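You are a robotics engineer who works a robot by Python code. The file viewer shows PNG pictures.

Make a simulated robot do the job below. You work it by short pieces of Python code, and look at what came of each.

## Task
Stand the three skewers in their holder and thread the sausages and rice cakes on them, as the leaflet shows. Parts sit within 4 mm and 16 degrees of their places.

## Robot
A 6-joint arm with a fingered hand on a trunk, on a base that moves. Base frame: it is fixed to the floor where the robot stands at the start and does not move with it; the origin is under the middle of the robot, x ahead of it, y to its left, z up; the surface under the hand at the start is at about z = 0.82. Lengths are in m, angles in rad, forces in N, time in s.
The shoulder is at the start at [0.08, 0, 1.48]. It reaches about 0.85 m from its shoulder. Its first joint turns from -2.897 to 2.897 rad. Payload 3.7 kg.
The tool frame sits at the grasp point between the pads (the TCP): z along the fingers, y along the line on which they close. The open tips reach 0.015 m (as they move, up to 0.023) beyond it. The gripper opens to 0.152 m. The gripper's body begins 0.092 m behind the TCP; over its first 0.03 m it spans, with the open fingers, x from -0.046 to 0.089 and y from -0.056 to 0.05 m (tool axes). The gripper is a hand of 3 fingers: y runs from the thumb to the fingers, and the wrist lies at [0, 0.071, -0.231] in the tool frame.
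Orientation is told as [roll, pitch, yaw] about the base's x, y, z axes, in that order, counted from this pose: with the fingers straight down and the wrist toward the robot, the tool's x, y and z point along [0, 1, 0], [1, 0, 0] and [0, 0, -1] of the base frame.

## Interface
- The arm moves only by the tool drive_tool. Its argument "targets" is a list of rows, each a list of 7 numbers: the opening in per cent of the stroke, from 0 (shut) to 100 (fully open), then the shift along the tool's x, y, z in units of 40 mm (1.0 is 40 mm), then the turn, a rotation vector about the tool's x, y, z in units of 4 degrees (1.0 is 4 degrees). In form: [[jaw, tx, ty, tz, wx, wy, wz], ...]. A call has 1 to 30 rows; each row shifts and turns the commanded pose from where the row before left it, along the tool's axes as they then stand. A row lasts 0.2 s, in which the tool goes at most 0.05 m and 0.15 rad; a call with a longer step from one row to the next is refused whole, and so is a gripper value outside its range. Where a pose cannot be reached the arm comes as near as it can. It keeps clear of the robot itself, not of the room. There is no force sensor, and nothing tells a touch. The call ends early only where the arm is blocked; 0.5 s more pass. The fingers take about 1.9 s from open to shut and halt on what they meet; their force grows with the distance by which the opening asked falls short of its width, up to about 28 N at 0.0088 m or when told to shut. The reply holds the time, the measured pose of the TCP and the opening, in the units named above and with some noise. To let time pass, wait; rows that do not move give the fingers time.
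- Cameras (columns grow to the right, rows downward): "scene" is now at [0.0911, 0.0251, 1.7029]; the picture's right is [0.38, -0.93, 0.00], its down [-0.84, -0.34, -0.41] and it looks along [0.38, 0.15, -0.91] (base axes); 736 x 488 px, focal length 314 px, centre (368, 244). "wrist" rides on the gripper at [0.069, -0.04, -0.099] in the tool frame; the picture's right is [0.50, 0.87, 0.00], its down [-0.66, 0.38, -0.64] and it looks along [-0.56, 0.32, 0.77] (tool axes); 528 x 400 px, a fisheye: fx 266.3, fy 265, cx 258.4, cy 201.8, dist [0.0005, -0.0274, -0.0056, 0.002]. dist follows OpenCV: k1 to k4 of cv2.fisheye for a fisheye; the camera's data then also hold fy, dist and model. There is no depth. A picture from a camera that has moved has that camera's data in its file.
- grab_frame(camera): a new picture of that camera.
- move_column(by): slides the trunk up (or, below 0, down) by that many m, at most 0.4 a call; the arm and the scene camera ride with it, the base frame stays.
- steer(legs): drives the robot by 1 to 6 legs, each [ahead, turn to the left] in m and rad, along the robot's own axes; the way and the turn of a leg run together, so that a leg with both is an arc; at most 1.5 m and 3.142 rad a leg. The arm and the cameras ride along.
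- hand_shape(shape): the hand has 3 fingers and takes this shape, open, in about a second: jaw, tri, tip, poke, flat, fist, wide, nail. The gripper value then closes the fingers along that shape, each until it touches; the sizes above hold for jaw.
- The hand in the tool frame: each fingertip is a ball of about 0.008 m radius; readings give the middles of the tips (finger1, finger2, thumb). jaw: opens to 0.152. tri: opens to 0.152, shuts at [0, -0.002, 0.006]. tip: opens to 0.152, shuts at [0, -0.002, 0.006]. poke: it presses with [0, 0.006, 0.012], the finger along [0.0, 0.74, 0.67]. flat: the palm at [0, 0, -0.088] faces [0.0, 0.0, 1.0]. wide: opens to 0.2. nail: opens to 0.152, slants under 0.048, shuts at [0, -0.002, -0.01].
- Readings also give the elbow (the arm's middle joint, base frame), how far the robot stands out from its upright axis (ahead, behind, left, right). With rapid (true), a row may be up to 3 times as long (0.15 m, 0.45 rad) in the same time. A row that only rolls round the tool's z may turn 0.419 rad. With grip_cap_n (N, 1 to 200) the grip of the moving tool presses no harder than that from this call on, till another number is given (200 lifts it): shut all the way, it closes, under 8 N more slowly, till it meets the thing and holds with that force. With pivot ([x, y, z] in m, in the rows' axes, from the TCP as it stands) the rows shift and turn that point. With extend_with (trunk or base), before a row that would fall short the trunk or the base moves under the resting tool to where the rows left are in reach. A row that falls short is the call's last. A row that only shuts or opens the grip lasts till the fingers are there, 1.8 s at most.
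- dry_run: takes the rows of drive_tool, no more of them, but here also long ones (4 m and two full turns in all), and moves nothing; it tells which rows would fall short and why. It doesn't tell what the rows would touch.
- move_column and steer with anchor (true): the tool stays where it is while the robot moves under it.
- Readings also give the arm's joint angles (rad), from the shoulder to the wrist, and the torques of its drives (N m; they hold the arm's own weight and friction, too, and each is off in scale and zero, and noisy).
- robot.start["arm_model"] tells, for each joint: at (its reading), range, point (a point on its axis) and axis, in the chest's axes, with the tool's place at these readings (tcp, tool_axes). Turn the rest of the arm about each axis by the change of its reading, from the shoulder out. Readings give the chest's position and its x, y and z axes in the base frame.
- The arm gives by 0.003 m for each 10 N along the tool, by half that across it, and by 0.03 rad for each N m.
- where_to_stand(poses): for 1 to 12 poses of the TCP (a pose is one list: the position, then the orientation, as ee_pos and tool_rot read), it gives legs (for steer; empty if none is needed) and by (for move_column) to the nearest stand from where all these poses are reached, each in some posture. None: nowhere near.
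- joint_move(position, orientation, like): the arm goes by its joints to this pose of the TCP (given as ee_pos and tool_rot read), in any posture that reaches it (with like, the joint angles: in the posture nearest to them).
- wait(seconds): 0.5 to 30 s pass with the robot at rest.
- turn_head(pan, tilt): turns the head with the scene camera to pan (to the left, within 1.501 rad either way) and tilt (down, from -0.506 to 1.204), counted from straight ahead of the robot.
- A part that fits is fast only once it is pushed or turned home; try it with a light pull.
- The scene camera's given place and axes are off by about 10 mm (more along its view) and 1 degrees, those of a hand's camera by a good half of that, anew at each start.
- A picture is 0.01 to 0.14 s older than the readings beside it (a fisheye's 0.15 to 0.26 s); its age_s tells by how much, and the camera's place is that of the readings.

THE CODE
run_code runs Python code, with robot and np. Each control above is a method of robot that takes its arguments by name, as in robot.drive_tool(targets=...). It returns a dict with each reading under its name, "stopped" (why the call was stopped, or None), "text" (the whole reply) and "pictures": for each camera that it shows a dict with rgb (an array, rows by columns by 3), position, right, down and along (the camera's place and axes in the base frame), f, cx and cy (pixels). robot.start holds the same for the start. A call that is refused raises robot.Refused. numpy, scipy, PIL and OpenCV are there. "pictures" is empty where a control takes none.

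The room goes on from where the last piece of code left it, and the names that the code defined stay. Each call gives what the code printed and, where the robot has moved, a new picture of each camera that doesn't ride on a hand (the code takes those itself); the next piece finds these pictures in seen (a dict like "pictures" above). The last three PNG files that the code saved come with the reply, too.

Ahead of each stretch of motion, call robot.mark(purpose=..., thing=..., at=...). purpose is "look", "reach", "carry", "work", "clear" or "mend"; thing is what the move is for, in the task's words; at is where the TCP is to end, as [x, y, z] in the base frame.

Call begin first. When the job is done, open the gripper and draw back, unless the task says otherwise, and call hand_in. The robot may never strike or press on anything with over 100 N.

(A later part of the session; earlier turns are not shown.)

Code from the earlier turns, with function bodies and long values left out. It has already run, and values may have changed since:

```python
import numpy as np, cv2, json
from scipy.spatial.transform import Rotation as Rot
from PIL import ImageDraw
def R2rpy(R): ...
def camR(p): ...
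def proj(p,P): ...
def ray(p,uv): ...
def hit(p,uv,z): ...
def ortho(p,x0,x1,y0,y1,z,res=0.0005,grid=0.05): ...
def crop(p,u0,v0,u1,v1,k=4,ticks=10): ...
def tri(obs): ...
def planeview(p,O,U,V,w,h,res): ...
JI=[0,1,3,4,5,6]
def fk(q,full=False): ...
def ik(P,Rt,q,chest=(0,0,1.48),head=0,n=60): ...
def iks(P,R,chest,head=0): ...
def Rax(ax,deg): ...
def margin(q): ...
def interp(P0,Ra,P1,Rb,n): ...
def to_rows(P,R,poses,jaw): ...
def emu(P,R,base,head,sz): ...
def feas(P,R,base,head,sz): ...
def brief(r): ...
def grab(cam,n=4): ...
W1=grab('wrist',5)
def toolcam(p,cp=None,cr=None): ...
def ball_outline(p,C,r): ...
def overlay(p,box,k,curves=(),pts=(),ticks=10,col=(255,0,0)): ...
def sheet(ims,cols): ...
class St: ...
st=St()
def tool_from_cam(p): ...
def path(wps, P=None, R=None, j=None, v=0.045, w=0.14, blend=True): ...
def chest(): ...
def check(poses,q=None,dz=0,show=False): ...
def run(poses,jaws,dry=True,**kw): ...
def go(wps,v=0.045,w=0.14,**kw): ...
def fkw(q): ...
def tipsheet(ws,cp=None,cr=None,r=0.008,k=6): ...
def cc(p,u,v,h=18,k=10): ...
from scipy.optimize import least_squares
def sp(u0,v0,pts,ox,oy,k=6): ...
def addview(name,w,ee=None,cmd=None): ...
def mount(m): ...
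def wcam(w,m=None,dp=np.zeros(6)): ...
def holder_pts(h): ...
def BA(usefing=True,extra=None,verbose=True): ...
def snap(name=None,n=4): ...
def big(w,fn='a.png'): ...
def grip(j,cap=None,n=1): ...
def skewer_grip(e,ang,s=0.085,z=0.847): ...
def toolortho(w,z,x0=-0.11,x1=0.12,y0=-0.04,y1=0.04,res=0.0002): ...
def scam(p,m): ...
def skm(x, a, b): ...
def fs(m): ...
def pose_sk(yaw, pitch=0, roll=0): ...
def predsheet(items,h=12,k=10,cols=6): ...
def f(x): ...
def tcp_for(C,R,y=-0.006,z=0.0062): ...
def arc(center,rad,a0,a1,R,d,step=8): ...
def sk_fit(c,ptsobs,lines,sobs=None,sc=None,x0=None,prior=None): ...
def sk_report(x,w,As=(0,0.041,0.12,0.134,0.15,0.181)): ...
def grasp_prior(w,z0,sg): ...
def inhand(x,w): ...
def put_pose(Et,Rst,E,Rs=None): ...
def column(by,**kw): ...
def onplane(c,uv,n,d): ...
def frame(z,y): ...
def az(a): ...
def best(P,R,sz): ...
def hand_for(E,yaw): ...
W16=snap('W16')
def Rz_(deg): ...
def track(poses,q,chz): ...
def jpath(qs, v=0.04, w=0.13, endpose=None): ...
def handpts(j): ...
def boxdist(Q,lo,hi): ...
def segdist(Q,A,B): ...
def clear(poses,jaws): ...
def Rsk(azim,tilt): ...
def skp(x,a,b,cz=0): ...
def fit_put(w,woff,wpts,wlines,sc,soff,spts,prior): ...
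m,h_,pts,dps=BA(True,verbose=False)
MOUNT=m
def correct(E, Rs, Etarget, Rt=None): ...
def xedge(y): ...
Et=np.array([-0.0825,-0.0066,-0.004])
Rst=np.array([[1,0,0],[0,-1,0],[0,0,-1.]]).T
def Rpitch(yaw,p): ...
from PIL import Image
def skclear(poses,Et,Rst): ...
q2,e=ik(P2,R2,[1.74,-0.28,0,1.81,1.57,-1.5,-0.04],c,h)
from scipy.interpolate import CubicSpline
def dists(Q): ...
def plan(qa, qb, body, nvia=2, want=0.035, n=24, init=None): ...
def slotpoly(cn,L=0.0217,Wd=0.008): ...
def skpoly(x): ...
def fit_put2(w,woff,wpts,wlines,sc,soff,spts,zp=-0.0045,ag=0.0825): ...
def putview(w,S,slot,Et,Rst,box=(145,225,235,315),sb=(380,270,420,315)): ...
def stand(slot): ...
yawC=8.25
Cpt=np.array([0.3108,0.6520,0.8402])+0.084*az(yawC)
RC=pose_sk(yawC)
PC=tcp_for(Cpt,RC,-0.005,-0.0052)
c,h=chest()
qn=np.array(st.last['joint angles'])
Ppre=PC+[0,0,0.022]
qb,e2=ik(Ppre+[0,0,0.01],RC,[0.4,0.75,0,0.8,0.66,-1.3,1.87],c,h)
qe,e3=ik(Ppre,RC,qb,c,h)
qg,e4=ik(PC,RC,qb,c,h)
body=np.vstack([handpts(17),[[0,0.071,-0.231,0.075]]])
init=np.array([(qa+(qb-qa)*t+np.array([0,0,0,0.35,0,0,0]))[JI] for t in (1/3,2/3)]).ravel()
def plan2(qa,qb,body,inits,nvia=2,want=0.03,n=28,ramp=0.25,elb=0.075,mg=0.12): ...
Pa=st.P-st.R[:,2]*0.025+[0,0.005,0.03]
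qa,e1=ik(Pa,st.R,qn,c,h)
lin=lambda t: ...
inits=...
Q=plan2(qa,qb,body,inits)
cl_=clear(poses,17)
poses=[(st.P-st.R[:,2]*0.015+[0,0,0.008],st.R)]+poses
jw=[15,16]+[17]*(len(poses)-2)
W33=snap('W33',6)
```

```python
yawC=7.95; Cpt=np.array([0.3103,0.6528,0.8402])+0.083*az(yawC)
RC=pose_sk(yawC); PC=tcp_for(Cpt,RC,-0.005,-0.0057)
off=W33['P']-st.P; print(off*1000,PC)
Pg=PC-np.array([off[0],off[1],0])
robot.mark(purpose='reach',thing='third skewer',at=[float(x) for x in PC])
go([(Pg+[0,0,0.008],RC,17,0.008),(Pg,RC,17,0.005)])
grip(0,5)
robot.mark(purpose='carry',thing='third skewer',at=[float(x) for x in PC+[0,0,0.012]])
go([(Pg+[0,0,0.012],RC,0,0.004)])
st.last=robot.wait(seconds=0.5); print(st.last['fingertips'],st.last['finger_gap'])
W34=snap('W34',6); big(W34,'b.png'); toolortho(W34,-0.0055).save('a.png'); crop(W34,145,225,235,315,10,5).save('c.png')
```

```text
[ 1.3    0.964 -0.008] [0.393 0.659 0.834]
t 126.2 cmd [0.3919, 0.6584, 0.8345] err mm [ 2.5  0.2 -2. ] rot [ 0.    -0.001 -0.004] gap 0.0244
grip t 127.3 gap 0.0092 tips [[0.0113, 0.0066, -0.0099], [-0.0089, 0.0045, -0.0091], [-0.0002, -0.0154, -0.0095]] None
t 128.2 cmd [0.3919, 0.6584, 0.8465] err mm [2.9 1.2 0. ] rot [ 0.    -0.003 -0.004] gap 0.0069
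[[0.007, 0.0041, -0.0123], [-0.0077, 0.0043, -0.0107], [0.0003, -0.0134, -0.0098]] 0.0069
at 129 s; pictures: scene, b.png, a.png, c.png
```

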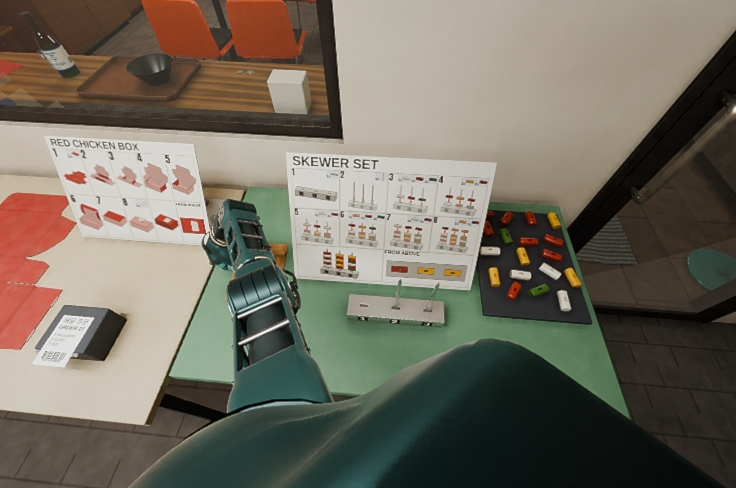

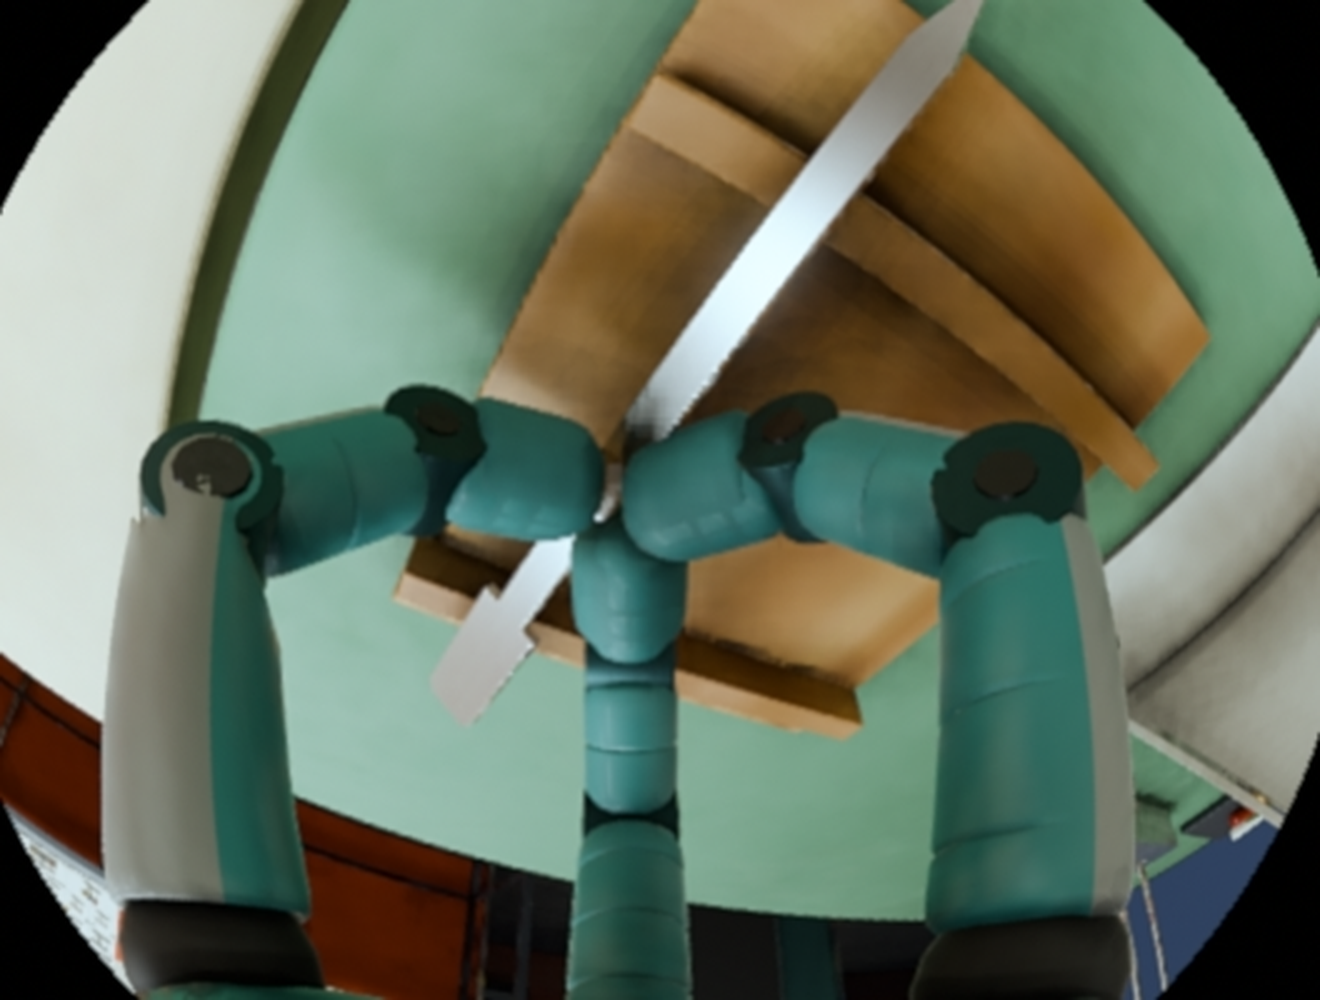

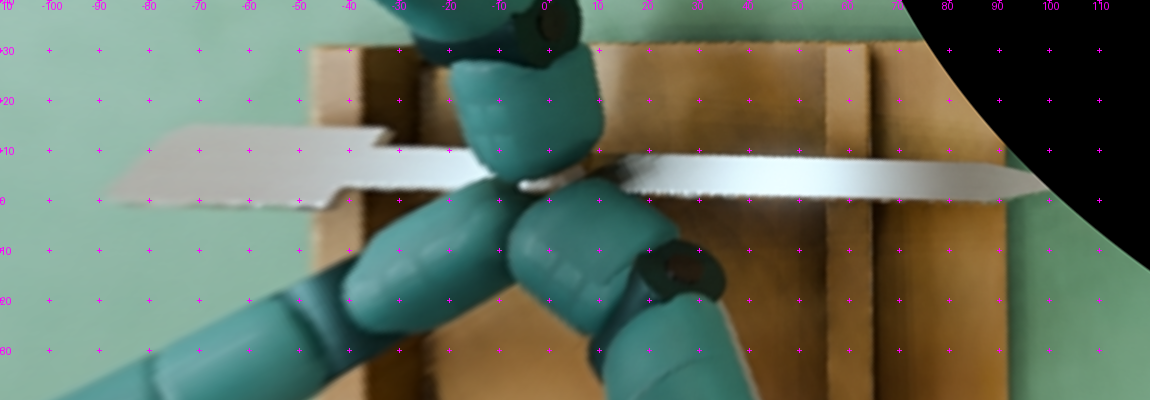

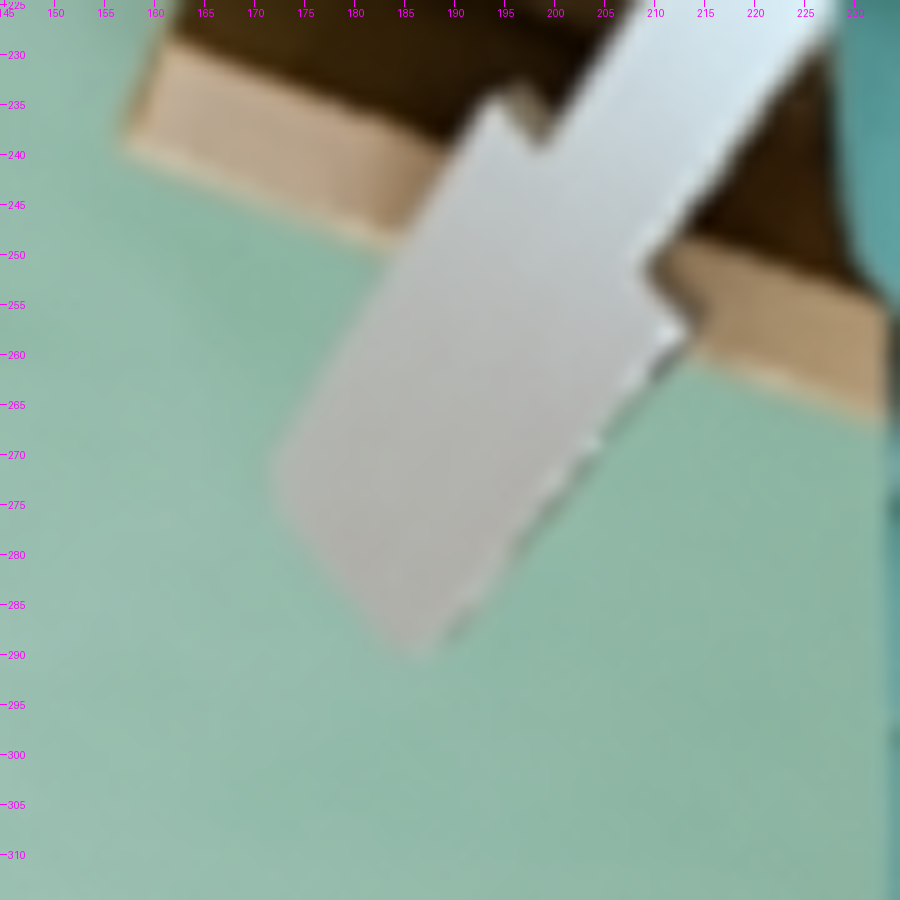

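```python
st.last=robot.wait(seconds=2.0); print(st.last['fingertips'],st.last['finger_gap'])
W35=snap('W35',6)
sheet([crop(W34,160,220,235,300,10,5),crop(W35,160,220,235,300,10,5)],2).save('a.png')
crop(W35,330,0,410,70,10,5).save('b.png')
def fit_hand(w,wpts,wlines,x0=None,zp=-0.005):
    c=toolcam(w,*mount(MOUNT))
    def f(x):
        r=[(proj(c,skp(x,a,b,cz))[0]-uv)/sg for a,b,cz,uv,sg in wpts]
        for b,cz,uvs in wlines:
            A=skp(x,[0.0,0.18],[b,b],cz)-c['position']; n=np.cross(A[0],A[1]); n/=np.linalg.norm(n); r.append(ray(c,np.array(uvs))@n*266/1.0)
        A=skp(x,[0,0.181],[0,0]); t=-A[0][0]/(A[1]-A[0])[0]; G=A[0]+t*(A[1]-A[0])
        r.append([(G[1]+0.0055)/0.0015,(G[2]-zp)/0.003,(t*0.181-0.082)/0.003])
        return np.concatenate(r)
    s=least_squares(f,np.r_[Et,Rot.from_matrix(Rst).as_rotvec()],x_scale=0.01); R=Rot.from_rotvec(s.x[3:]).as_matrix()
    print('res',s.fun.round(1)); print('end',s.x[:3]*1000,'rot deg',np.degrees(Rot.from_matrix(R@Rst.T).as_rotvec()),'grip pt',skp(s.x,0.082,0)*1000); return s.x[:3],R
Ec,Rc=fit_hand(W34,[(0.0415,0.0079,0.001,(193.8,234),0.7),(0.0415,-0.0079,0.001,(213,257.5),0.7),(0.0415,0.0041,0.001,(198.5,240),0.7),(0.0415,-0.0041,0.001,(208.7,251.5),0.7),(0,0.0079,0.001,(170.5,272),1),(0,-0.0079,0.001,(185.5,291),1),(0.166,0.0041,0.001,(365,13),2),(0.166,-0.0041,0.001,(383,27),2)],[])
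```

```text
[[0.007, 0.0041, -0.0123], [-0.0077, 0.0043, -0.0107], [0.0003, -0.0134, -0.0098]] 0.0069
res [ 0.2  0.3  0.2 -0.2 -0.1 -0.4 -0.4  0.3 -0.1 -0.3  0.4  0.3 -0.6  0.5  0.5 -0.1 -0.1 -0.4 -1.2]
end [-78.278  -8.119  -6.532] rot deg [-38.701  -0.835   1.643] grip pt [[ 3.681 -5.554 -6.19 ]]
at 131 s; pictures: scene, a.png, b.png
```

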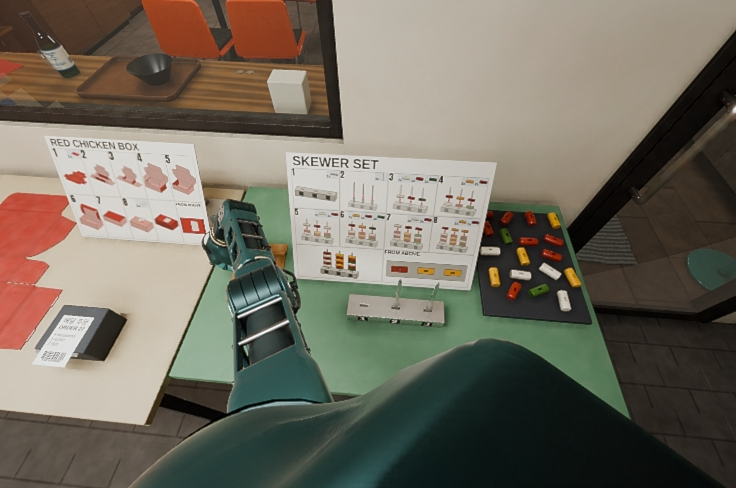

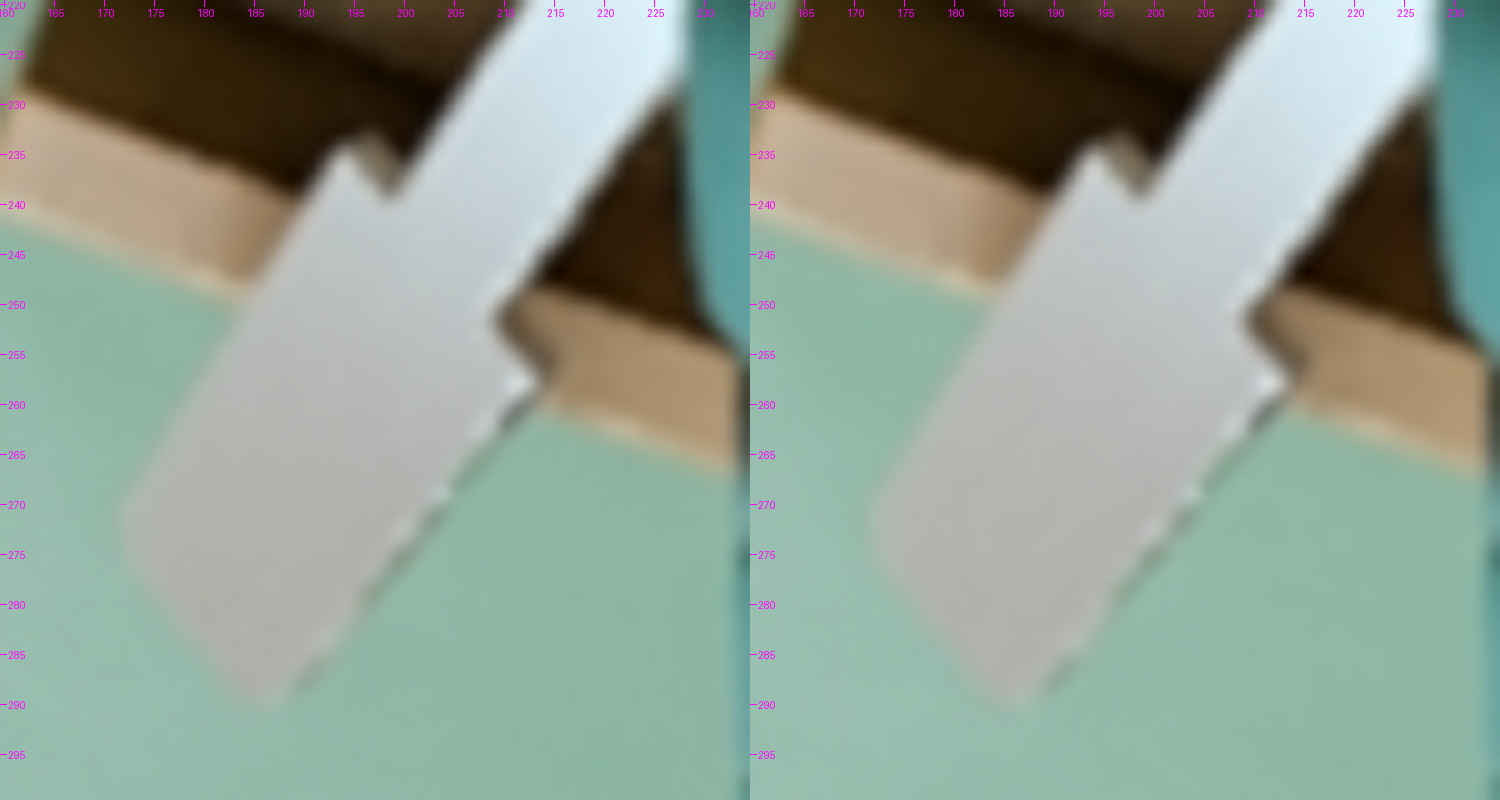

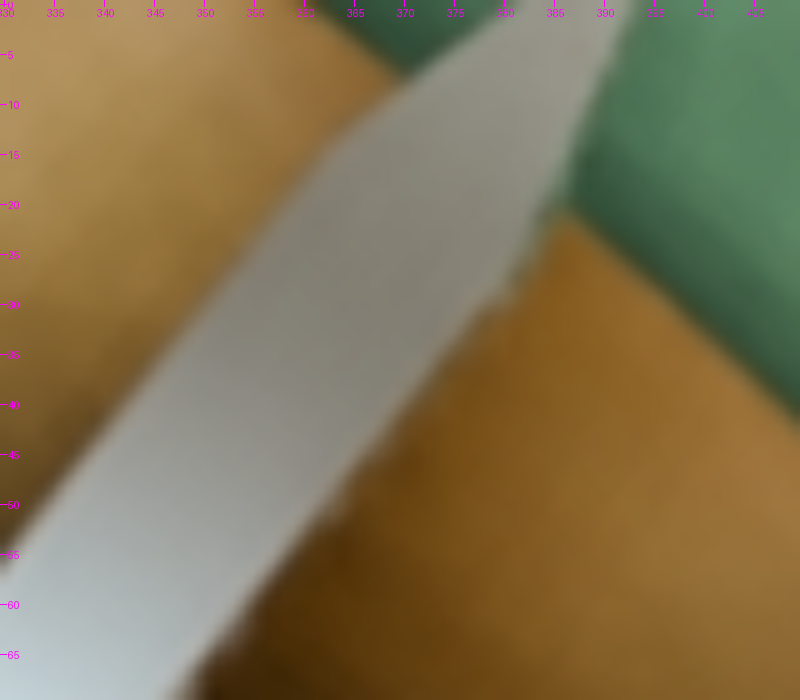

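```python
c,h=chest()
for dz in (0.13,0.06,0,-0.06,-0.12):
    for zz in (0.02,-0.03):
        P1,R1=put_pose(Ec,Rc,pts['h1']+[0,0,zz])
        q,e=ik(P1,R1,q2,c+[0,0,dz],h); print(dz,zz,q[JI].round(2),round(e,4),round(margin(q),2))
print(P1,R2rpy(R1),clear([(P1,R1)],15))
```

```text
0.13 0.02 [ 1.61  0.3   0.52  1.22 -1.9  -0.84] 0.0 0.11
0.13 -0.03 [ 1.61  0.4   0.21  1.15 -1.8  -1.04] 0.0396 -0.09
0.06 0.02 [ 1.61  0.09  1.18  1.4  -2.01 -0.37] 0.0025 0.0
0.06 -0.03 [ 1.61  0.2   0.79  1.28 -1.95 -0.66] 0.0 0.05
0 0.02 [ 1.61  0.03  1.49  1.52 -2.01 -0.1 ] 0.0133 0.0
0 -0.03 [ 1.61  0.07  1.24  1.42 -2.01 -0.33] 0.0053 0.0
-0.06 0.02 [ 1.61  0.01  1.73  1.64 -2.01  0.16] 0.0121 0.0
-0.06 -0.03 [ 1.61  0.02  1.54  1.54 -2.01 -0.05] 0.0138 0.0
-0.12 0.02 [ 1.61  0.04  1.93  1.75 -2.01  0.41] 0.001 0.0
-0.12 -0.03 [ 1.61  0.02  1.77  1.66 -2.01  0.21] 0.0109 0.0
[0.344 0.308 0.905] [ 1.575 -0.031 -0.835] {'table': (28.1, 0, 29), 'holder': (-6.4, 0, 15), 'leaflet': (73.7, 0, 9), 'A': (65.0, 0, 28), 'B': (15.2, 0, 15)}
at 131 s; pictures: none, as the robot has not moved
```

```python
for dz in (0.09,0.10,0.11):
    for zz in (0.03,0.02,0.0,-0.02,-0.028):
        P1,R1=put_pose(Ec,Rc,pts['h1']+[0,0,zz])
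        q,e=ik(P1,R1,q2,c+[0,0,dz],h); print(dz,zz,q[JI].round(2),round(e,4),round(margin(q),2),clear([(P1,R1)],0))
P1,R1=put_pose(Ec,Rc,pts['h1']+[0,0,0.02])
print(robot.dry_run(targets=to_rows(st.P,st.R,[(P1,R1)],0))['text'])
```

```text
0.09 0.03 [ 1.61  0.12  1.05  1.36 -2.   -0.48] 0.0 0.01 {'table': (88.1, 0, 29), 'holder': (61.7, 0, 15), 'leaflet': (112.1, 0, 9), 'A': (65.0, 0, 28), 'B': (20.0, 0, 15)}
0.09 0.02 [ 1.61  0.14  0.97  1.33 -1.98 -0.54] 0.0 0.02 {'table': (78.1, 0, 29), 'holder': (51.7, 0, 15), 'leaflet': (107.0, 0, 9), 'A': (65.0, 0, 28), 'B': (20.0, 0, 15)}
0.09 0.0 [ 1.61  0.2   0.79  1.28 -1.95 -0.66] 0.0 0.05 {'table': (58.1, 0, 29), 'holder': (31.7, 0, 15), 'leaflet': (96.9, 0, 9), 'A': (65.0, 0, 28), 'B': (20.0, 0, 15)}
0.09 -0.02 [ 1.61  0.3   0.52  1.22 -1.9  -0.84] 0.0 0.11 {'table': (38.1, 0, 29), 'holder': (11.7, 0, 15), 'leaflet': (86.8, 0, 9), 'A': (65.0, 0, 28), 'B': (20.0, 0, 15)}
0.09 -0.028 [ 1.61  0.42  0.23  1.18 -1.84 -1.  ] 0.0008 -0.07 {'table': (30.1, 0, 29), 'holder': (3.7, 0, 15), 'leaflet': (82.8, 0, 9), 'A': (65.0, 0, 28), 'B': (20.0, 0, 15)}
0.1 0.03 [ 1.61  0.14  0.97  1.33 -1.98 -0.54] 0.0 0.02 {'table': (88.1, 0, 29), 'holder': (61.7, 0, 15), 'leaflet': (112.1, 0, 9), 'A': (65.0, 0, 28), 'B': (20.0, 0, 15)}
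0.1 0.02 [ 1.61  0.17  0.89  1.31 -1.97 -0.6 ] 0.0001 0.04 {'table': (78.1, 0, 29), 'holder': (51.7, 0, 15), 'leaflet': (107.0, 0, 9), 'A': (65.0, 0, 28), 'B': (20.0, 0, 15)}
0.1 0.0 [ 1.61  0.24  0.68  1.26 -1.93 -0.74] 0.0 0.08 {'table': (58.1, 0, 29), 'holder': (31.7, 0, 15), 'leaflet': (96.9, 0, 9), 'A': (65.0, 0, 28), 'B': (20.0, 0, 15)}
0.1 -0.02 [ 1.61  0.42  0.23  1.18 -1.83 -1.  ] 0.0022 -0.07 {'table': (38.1, 0, 29), 'holder': (11.7, 0, 15), 'leaflet': (86.8, 0, 9), 'A': (65.0, 0, 28), 'B': (20.0, 0, 15)}
0.1 -0.028 [ 1.61  0.35  0.37  1.19 -1.86 -0.94] 0.0124 0.07 {'table': (30.1, 0, 29), 'holder': (3.7, 0, 15), 'leaflet': (82.8, 0, 9), 'A': (65.0, 0, 28), 'B': (20.0, 0, 15)}
0.11 0.03 [ 1.61  0.17  0.89  1.31 -1.97 -0.6 ] 0.0001 0.04 {'table': (88.1, 0, 29), 'holder': (61.7, 0, 15), 'leaflet': (112.1, 0, 9), 'A': (65.0, 0, 28), 'B': (20.0, 0, 15)}
0.11 0.02 [ 1.61  0.2   0.79  1.28 -1.95 -0.66] 0.0 0.05 {'table': (78.1, 0, 29), 'holder': (51.7, 0, 15), 'leaflet': (107.0, 0, 9), 'A': (65.0, 0, 28), 'B': (20.0, 0, 15)}
0.11 0.0 [ 1.61  0.3   0.52  1.22 -1.9  -0.84] 0.0 0.11 {'table': (58.1, 0, 29), 'holder': (31.7, 0, 15), 'leaflet': (96.9, 0, 9), 'A': (65.0, 0, 28), 'B': (20.0, 0, 15)}
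0.11 -0.02 [ 1.61  0.29  0.52  1.21 -1.89 -0.86] 0.0125 0.12 {'table': (38.1, 0, 29), 'holder': (11.7, 0, 15), 'leaflet': (86.8, 0, 9), 'A': (65.0, 0, 28), 'B': (20.0, 0, 15)}
0.11 -0.028 [ 1.61  0.49  0.04  1.13 -1.79 -1.12] 0.0225 -0.26 {'table': (30.1, 0, 29), 'holder': (3.7, 0, 15), 'leaflet': (82.8, 0, 9), 'A': (65.0, 0, 28), 'B': (20.0, 0, 15)}
would fall short: row 1 (row 1: joint 5 at its end (1 is at the shoulder); short by 0.005 m and 0.017 rad; the last pose is in reach with the trunk moved by 0.05 m; with extend_with the robot looks for a place from which the rows are in reach)
fingertips at the last pose, as now bent (base frame): [[0.339, 0.298, 0.962], [0.34, 0.299, 0.948], [0.329, 0.313, 0.955]]
at 131 s; pictures: scene
```

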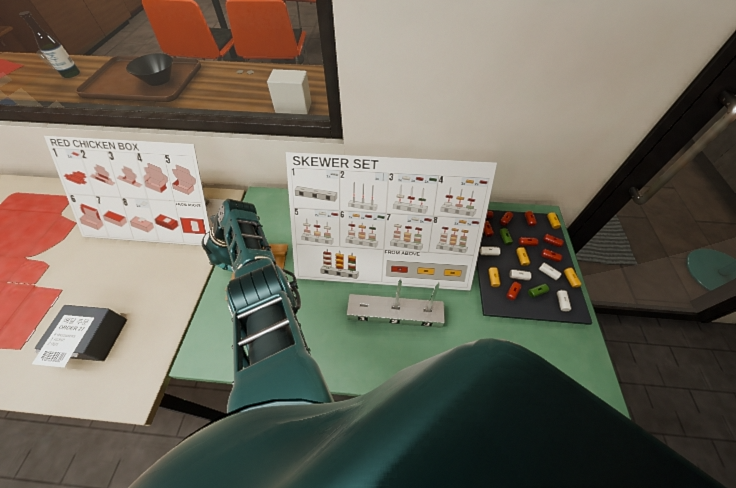

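```python
for back in (0.08,0.12,0.16):
  for dz in (0.0,0.03):
    cb=c+[0,0,dz]-back*az(np.degrees(h))
    print(back,dz,[(lambda q,e:(q[JI].round(2).tolist(),round(e,4),round(margin(q),2)))(*ik(*put_pose(Ec,Rc,pts['h1']+[0,0,zz]),q2,cb,h)) for zz in (0.03,-0.028)])
```

```text
0.08 0.0 [([1.35, 0.04, 1.51, 1.55, -1.78, -0.05], np.float64(0.0), np.float64(0.22)), ([1.35, 0.09, 1.22, 1.5, -1.77, -0.29], np.float64(0.0001), np.float64(0.24))]
0.08 0.03 [([1.35, 0.06, 1.37, 1.52, -1.78, -0.17], np.float64(0.0), np.float64(0.23)), ([1.35, 0.14, 1.03, 1.47, -1.76, -0.44], np.float64(0.0), np.float64(0.25))]
0.12 0.0 [([1.23, 0.08, 1.47, 1.55, -1.66, -0.05], np.float64(0.0), np.float64(0.35)), ([1.23, 0.13, 1.17, 1.53, -1.65, -0.3], np.float64(0.0), np.float64(0.35))]
0.12 0.03 [([1.23, 0.1, 1.33, 1.54, -1.66, -0.18], np.float64(0.0), np.float64(0.35)), ([1.23, 0.18, 0.97, 1.52, -1.65, -0.45], np.float64(0.0), np.float64(0.36))]
0.16 0.0 [([1.12, 0.12, 1.41, 1.55, -1.55, -0.06], np.float64(0.0), np.float64(0.46)), ([1.12, 0.18, 1.1, 1.56, -1.55, -0.31], np.float64(0.0), np.float64(0.46))]
0.16 0.03 [([1.12, 0.15, 1.26, 1.56, -1.55, -0.19], np.float64(0.0), np.float64(0.46)), ([1.12, 0.24, 0.88, 1.56, -1.54, -0.47], np.float64(0.0), np.float64(0.46))]
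at 131 s; pictures: none, as the robot has not moved
```

```python
FOOD0=[('R',0.725,-0.01,90),('R',0.675,-0.02,0),('R',0.72,-0.08,-30),('R',0.73,-0.155,0),('R',0.64,-0.135,90),('R',0.655,-0.21,70),('R',0.60,-0.195,70),('R',0.46,-0.08,-28),('Y',0.73,-0.225,0),('Y',0.585,-0.112,0),('Y',0.50,-0.028,0),('Y',0.53,-0.238,0),('W',0.587,-0.022,90),('W',0.518,-0.10,90),('W',0.542,-0.183,50),('W',0.453,-0.203,0),('G',0.648,-0.073,0),('G',0.474,-0.143,-60)]
def Rv(yx): return pose_sk(yx)   # vertical hand, tool x at azimuth yx
# reach table of the vertical hand: radial distance r, drop below the shoulder dz, azimuth of tool y relative to the radial
def vq(r,dz,ya):
    P=np.array([0.08+r,0,-dz]); R=Rv(ya+90); best=(-1,None)
    for s in ([0,0.6,0,1.2,0,-1.5,0],):
        s=np.array(s,float); s[6]=np.clip(q0v+np.radians(((180-ya+180)%360)-180)*sg7,-2.9,2.9)
        q,e=ik(P,R,s,(0,0,0),0,40)
        if e<1e-3: best=(margin(q),q)
    return best
q,e=ik(np.array([0.5,0,-0.45]),Rv(270),[0,0.6,0,1.2,0,-1.3,2.5],(0,0,0),0); print(q,e,Rv(270)[:,1])
q,e=ik(np.array([0.5,0,-0.45]),Rv(240),q,(0,0,0),0); print(q,e)
q,e=ik(np.array([0.5,0,-0.45]),Rv(180),q,(0,0,0),0); print(q,e)
q,e=ik(np.array([0.5,0,-0.45]),Rv(90),q,(0,0,0),0); print(q,e)
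q,e=ik(np.array([0.5,0,-0.45]),Rv(0),q,(0,0,0),0); print(q,e)
```

```text
[-0.001  0.219  0.     1.9   -0.001 -1.421  3.002] 0.044035151725857834 [-1.  0.  0.]
[-0.095  0.304  0.     1.819 -0.382 -1.527  3.002] 0.2064265320011483
[-0.058  0.718  0.     1.174 -0.732 -1.851  3.002] 0.48498393240807713
[ 0.338  1.135  0.     0.035 -0.498 -1.845  3.002] 0.8718536437557864
[ 0.575  2.164  0.     0.035 -0.146  0.96   2.127] 1.4306054246448874
at 131 s; pictures: none, as the robot has not moved
```

```python
def vq(r,dz,ya,q=None):
    P=np.array([0.08+r,0,-dz]); R=Rv(ya+90); ya=(ya+180)%360-180
    if q is None: q=np.array([0,0.4,0,1.5,-0.4*np.sin(np.radians(ya)),-1.6,np.clip(-np.radians(ya),-2.9,2.9)])
    q,e=ik(P,R,q,(0,0,0),0,40); return (min(margin(q),3.0-abs(q[6])) if e<1e-3 else -1),q
for ya in (-150,-90,-30,30,90,150): print(ya,vq(0.45,0.45,ya))
for ya in (0,45,90,120,150):
    print('ya',ya)
    for dz in (0.35,0.4,0.45,0.5,0.55,0.6,0.65):
        print('  dz',dz,' '.join('%5.2f'%vq(r,dz,ya)[0] for r in np.arange(0.15,0.66,0.05)))
```

```text
-150 (np.float64(0.3946507567871791), array([ 0.09 ,  0.328,  0.   ,  1.733,  0.381, -1.468,  2.605]))
-90 (np.float64(0.062258841842992796), array([ 0.155,  0.515,  0.   ,  1.419,  0.751, -1.945,  1.698]))
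-30 (-1, array([ 0.085,  0.719,  0.   ,  1.112,  0.433, -2.007,  0.682]))
30 (-1, array([-0.086,  0.719,  0.   ,  1.112, -0.432, -2.007, -0.681]))
90 (np.float64(0.0614712069135781), array([-0.156,  0.515,  0.   ,  1.42 , -0.751, -1.946, -1.697]))
150 (np.float64(0.3952009096503395), array([-0.091,  0.328,  0.   ,  1.733, -0.382, -1.468, -2.605]))
ya 0
  dz 0.35 -1.00 -1.00 -1.00 -1.00 -1.00 -1.00 -1.00 -1.00 -1.00 -1.00 -1.00
  dz 0.4 -1.00 -1.00 -1.00 -1.00 -1.00 -1.00 -1.00 -1.00 -1.00 -1.00 -1.00
  dz 0.45 -1.00 -1.00 -1.00 -1.00 -1.00 -1.00 -1.00 -1.00 -1.00 -1.00 -1.00
  dz 0.5 -1.00 -1.00 -1.00 -1.00 -1.00 -1.00 -1.00 -1.00 -1.00 -1.00 -1.00
  dz 0.55 -1.00 -1.00 -1.00 -1.00 -1.00 -1.00 -1.00 -1.00 -1.00 -1.00 -1.00
  dz 0.6 -1.00 -1.00 -1.00 -1.00 -1.00  0.08 -1.00 -1.00 -1.00 -1.00 -1.00
  dz 0.65 -1.00 -1.00 -1.00 -1.00  0.15 -1.00 -1.00 -1.00 -1.00 -1.00 -1.00
ya 45
  dz 0.35 -1.00 -1.00 -1.00 -1.00 -1.00 -1.00 -1.00 -1.00 -1.00 -1.00 -1.00
  dz 0.4 -1.00 -1.00 -1.00 -1.00 -1.00 -1.00 -1.00 -1.00 -1.00 -1.00 -1.00
  dz 0.45 -1.00 -1.00 -1.00 -1.00 -1.00 -1.00 -1.00 -1.00 -1.00 -1.00 -1.00
  dz 0.5 -1.00 -1.00 -1.00 -1.00 -1.00 -1.00 -1.00 -1.00 -1.00 -1.00 -1.00
  dz 0.55 -1.00 -1.00 -1.00 -1.00 -1.00 -1.00  0.10 -1.00 -1.00 -1.00 -1.00
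  dz 0.6 -1.00 -1.00 -1.00 -1.00 -1.00  0.12 -1.00 -1.00 -1.00 -1.00 -1.00
  dz 0.65  0.01  0.02  0.05  0.10  0.21 -1.00 -1.00 -1.00 -1.00 -1.00 -1.00
ya 90
  dz 0.35 -1.00 -1.00 -1.00 -1.00 -1.00 -1.00 -1.00 -1.00  0.10 -1.00 -1.00
  dz 0.4 -1.00 -1.00 -1.00 -1.00 -1.00 -1.00 -1.00  0.05  0.22 -1.00 -1.00
  dz 0.45 -1.00 -1.00 -1.00 -1.00 -1.00 -1.00  0.06  0.18  0.32 -1.00 -1.00
  dz 0.5 -1.00 -1.00 -1.00 -1.00  0.04  0.10  0.19  0.32 -1.00 -1.00 -1.00
  dz 0.55  0.03  0.06  0.09  0.13  0.18  0.24  0.34  0.29 -1.00 -1.00 -1.00
  dz 0.6  0.17  0.20  0.23  0.27  0.32  0.40  0.46 -1.00 -1.00 -1.00 -1.00
  dz 0.65  0.32  0.35  0.39  0.43  0.49  0.49 -1.00 -1.00 -1.00 -1.00 -1.00
ya 120
  dz 0.35 -1.00 -1.00 -1.00 -1.00 -1.00 -1.00  0.07  0.17  0.30  0.48 -1.00
  dz 0.4 -1.00 -1.00 -1.00 -1.00  0.05  0.11  0.19  0.29  0.42  0.38 -1.00
  dz 0.45  0.02  0.09  0.11  0.15  0.19  0.25  0.32  0.42  0.55 -1.00 -1.00
  dz 0.5  0.19  0.25  0.27  0.30  0.34  0.39  0.46  0.56  0.49 -1.00 -1.00
  dz 0.55  0.37  0.40  0.43  0.45  0.49  0.54  0.61  0.67 -1.00 -1.00 -1.00
  dz 0.6  0.50  0.55  0.57  0.60  0.64  0.69  0.75  0.31 -1.00 -1.00 -1.00
  dz 0.65  0.64  0.69  0.72  0.75  0.79  0.74  0.37 -1.00 -1.00 -1.00 -1.00
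ya 150
  dz 0.35 -1.00 -1.00 -1.00 -1.00  0.06  0.14  0.23  0.31  0.35  0.41  0.20
  dz 0.4 -1.00 -1.00  0.02  0.17  0.24  0.30  0.33  0.36  0.40  0.46 -1.00
  dz 0.45 -1.00  0.05  0.16  0.30  0.38  0.38  0.40  0.42  0.46  0.51 -1.00
  dz 0.5  0.14  0.21  0.32  0.44  0.45  0.45  0.46  0.49  0.54  0.16 -1.00
  dz 0.55  0.33  0.39  0.49  0.55  0.53  0.53  0.54  0.57  0.48 -1.00 -1.00
  dz 0.6  0.53  0.59  0.68  0.65  0.62  0.62  0.64  0.60 -1.00 -1.00 -1.00
  dz 0.65  0.61  0.74  0.81  0.76  0.73  0.74  0.62 -0.06 -1.00 -1.00 -1.00
at 131 s; pictures: none, as the robot has not moved
```

```python
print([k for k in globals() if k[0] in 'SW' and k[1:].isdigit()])
ims=[Image.fromarray(np.clip(globals()[k]['rgb'].astype(float)*1.0,0,255).astype(np.uint8)) for k in ('S0','S2','S7','S9') if k in globals()]
sheet(ims,2).save('a.png')
def pl(P,R): return [float(x) for x in P]+[float(x) for x in R2rpy(R)]
Rth=Rv(273.6)
thr=[pl(np.r_[pts[s][:2],z],Rth) for s in('h1','h3') for z in (0.925,1.035)]
print(robot.where_to_stand(poses=thr)['text'])
print(robot.where_to_stand(poses=thr+[pl([0.46,-0.08,0.835],Rv(-28+0)),pl([0.587,-0.022,0.835],Rv(270)),pl([0.60,-0.195,0.835],Rv(250))])['text'])
print(robot.where_to_stand(poses=thr+[pl([0.73,-0.225,0.835],Rv(0)),pl([0.725,-0.01,0.835],Rv(270))])['text'])
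```

```text
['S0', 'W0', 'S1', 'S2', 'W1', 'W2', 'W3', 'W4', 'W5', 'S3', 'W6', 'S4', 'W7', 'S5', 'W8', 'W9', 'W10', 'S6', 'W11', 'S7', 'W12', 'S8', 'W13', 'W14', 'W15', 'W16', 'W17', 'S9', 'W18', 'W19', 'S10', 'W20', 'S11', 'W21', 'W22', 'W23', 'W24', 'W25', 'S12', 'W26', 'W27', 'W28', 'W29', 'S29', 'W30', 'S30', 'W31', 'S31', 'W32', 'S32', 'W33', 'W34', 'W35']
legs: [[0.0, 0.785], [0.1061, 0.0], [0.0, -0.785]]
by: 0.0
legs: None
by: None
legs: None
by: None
at 131 s; pictures: scene, a.png
```

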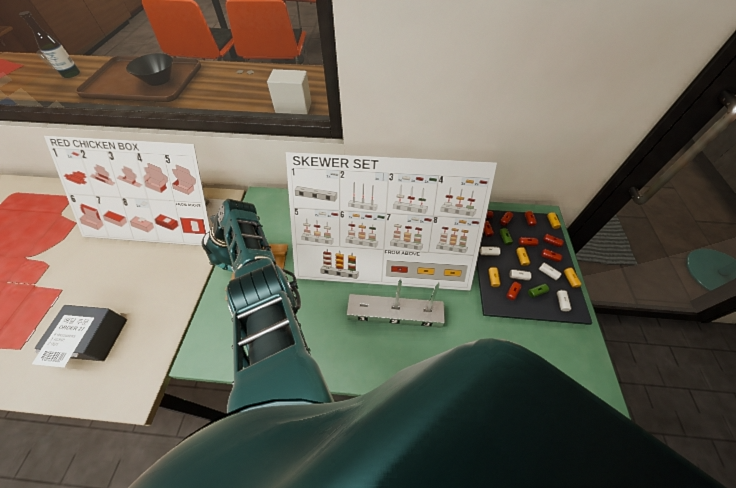

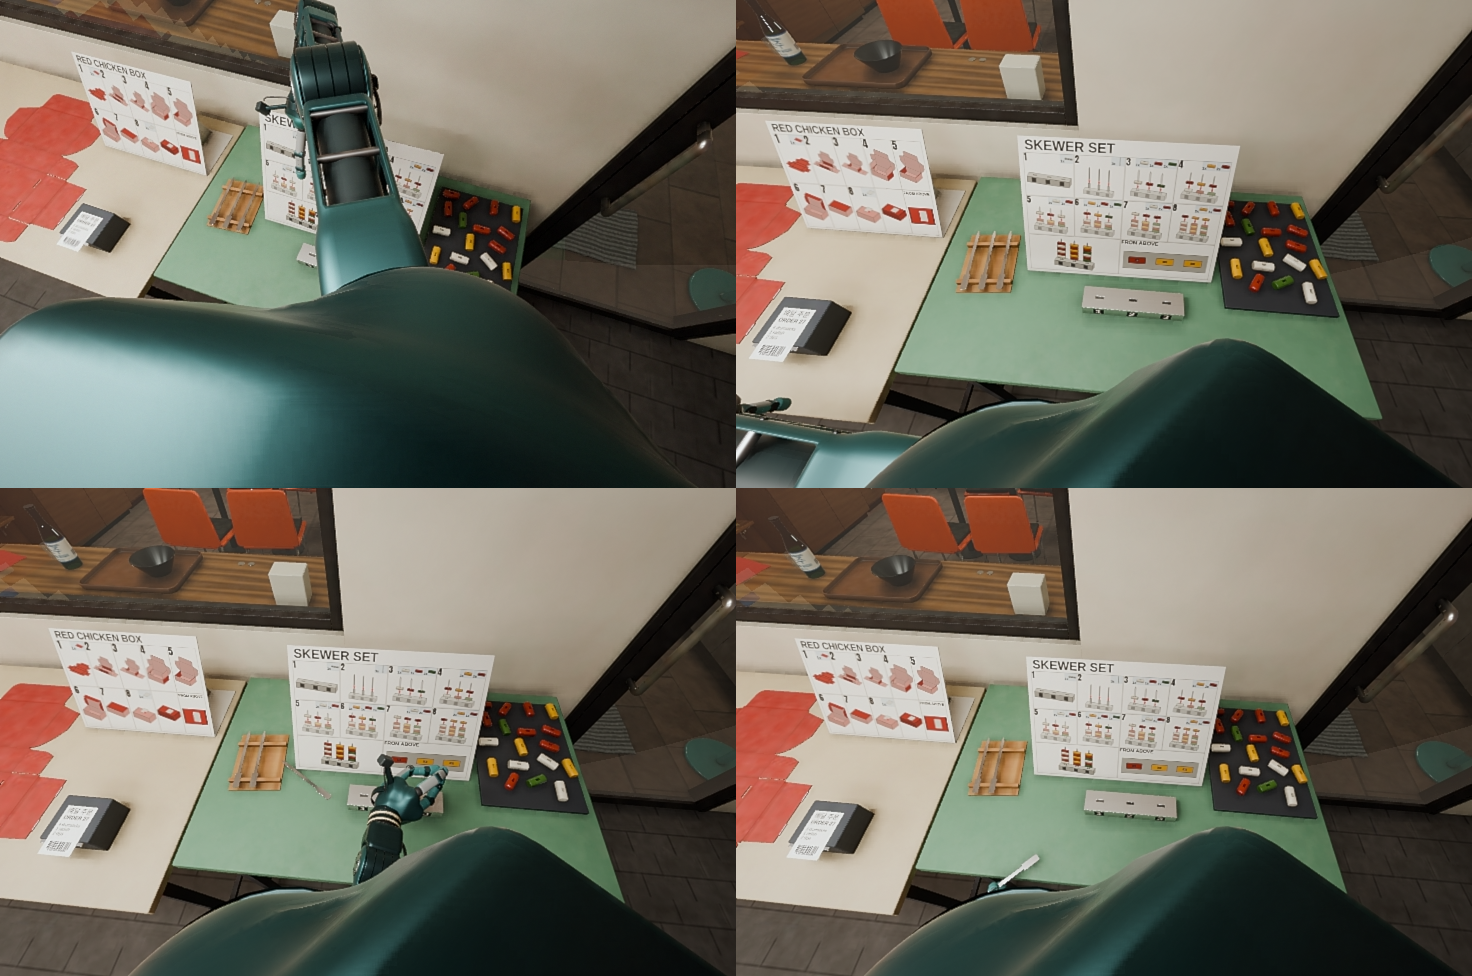

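```python
ks=['W0','W1','W2','W9','W10','W11','W12','W13','W14','W15','W16','W17','W18','W19','W20','W25']
ims=[]
for k in ks:
    im=Image.fromarray(np.clip(255*(globals()[k]['rgb']/255.)**0.6,0,255).astype(np.uint8)).resize((440,333)); ImageDraw.Draw(im).text((3,3),k,fill=(255,255,0)); ims.append(im)
sheet(ims,4).save('a.png')
```

```text
at 131 s; pictures: a.png
```

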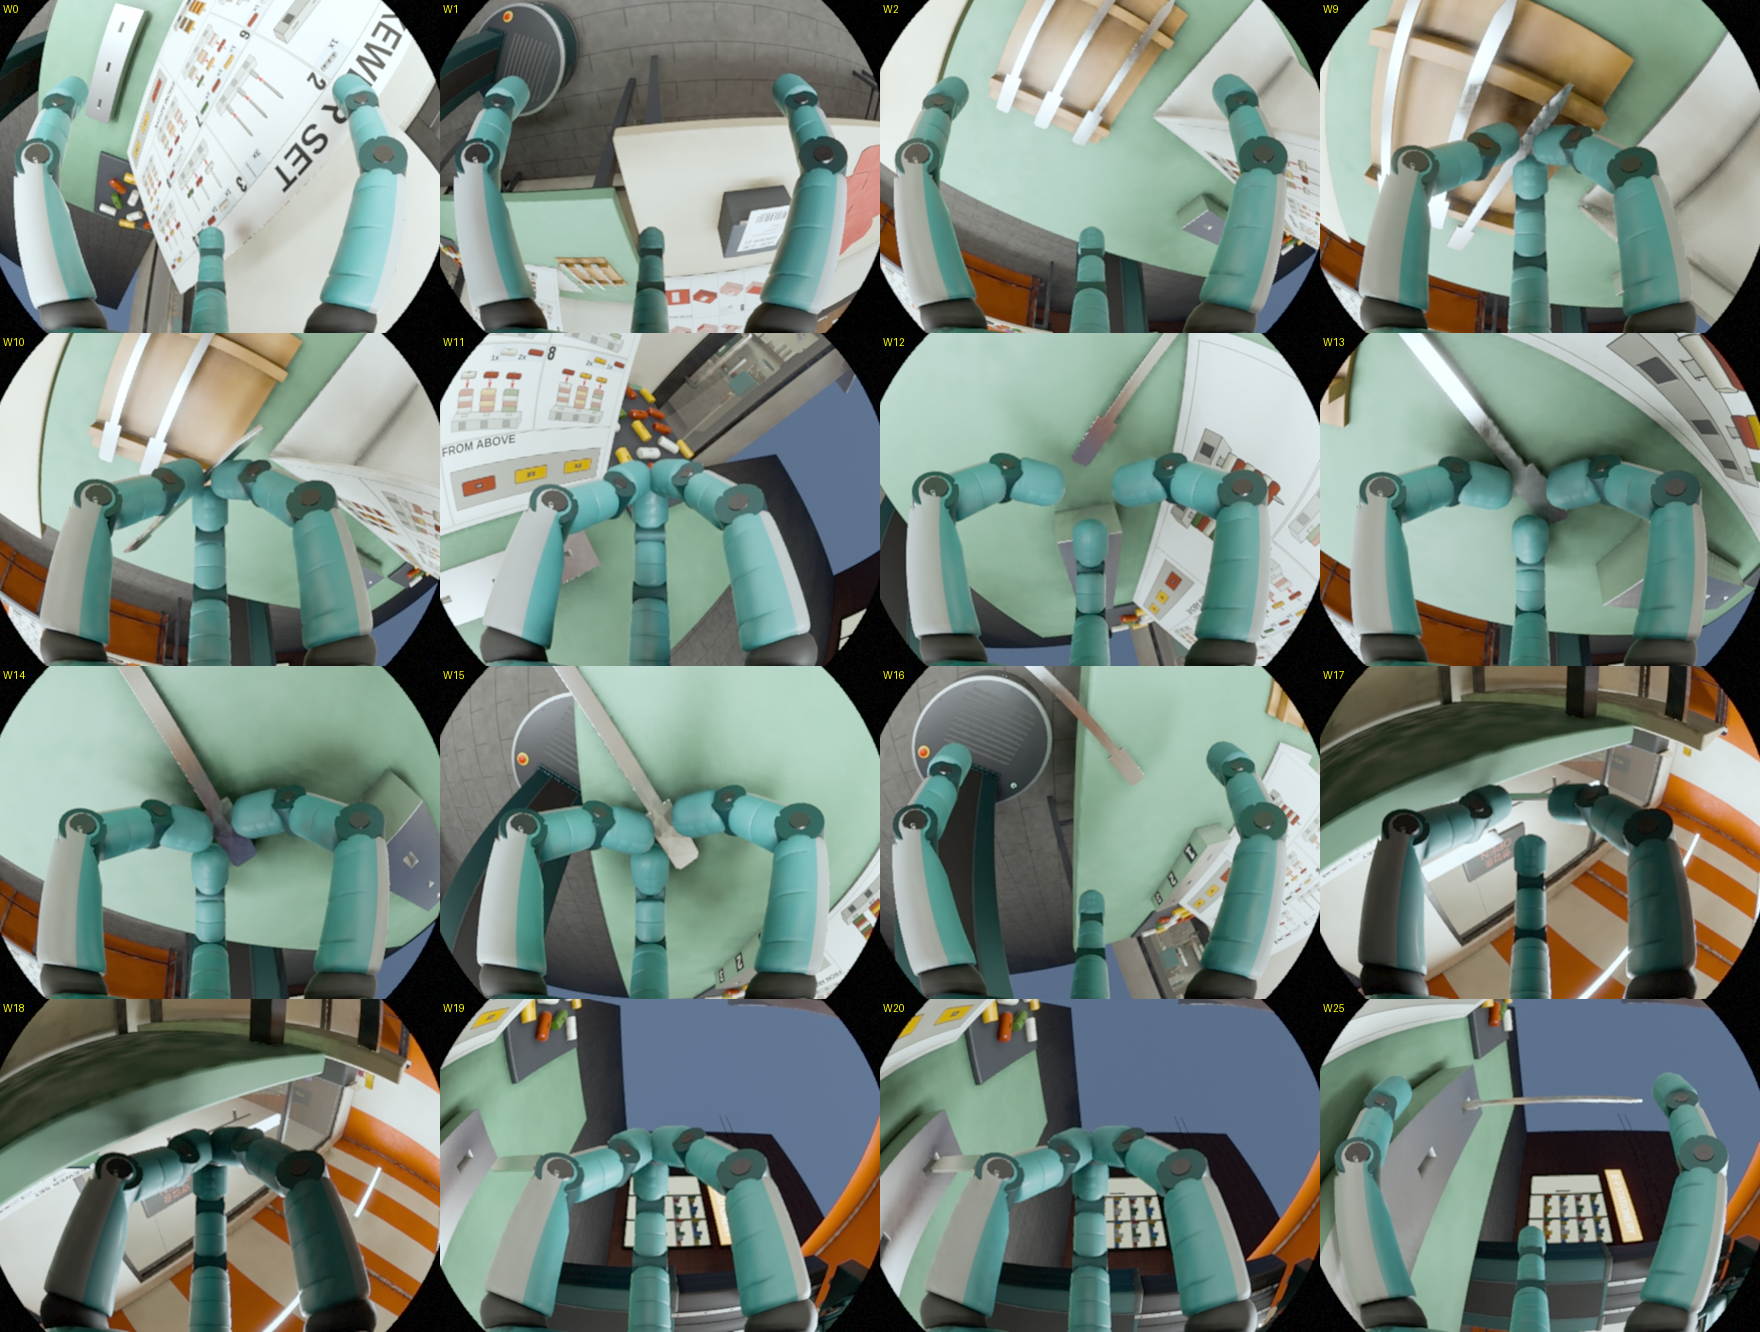

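```python
def gam(p): q=dict(p); q['rgb']=np.clip(255*(p['rgb']/255.)**0.45,0,255).astype(np.uint8); return q
sheet([ortho(gam(wcam(W16)),-0.45,0.45,-0.6,0.6,0.0,0.002,0.1),ortho(gam(wcam(W1)),-0.45,0.45,-0.2,1.0,0.0,0.002,0.1)],2).save('a.png')
sheet([crop(gam(W16),150,100,280,300,4,20),crop(gam(W1),170,60,300,260,4,20)],2).save('b.png')
print(wcam(W16)['position'],wcam(W1)['position'])
```

```text
[0.076 0.537 0.968] [-0.146  0.814  1.051]
at 131 s; pictures: a.png, b.png
```

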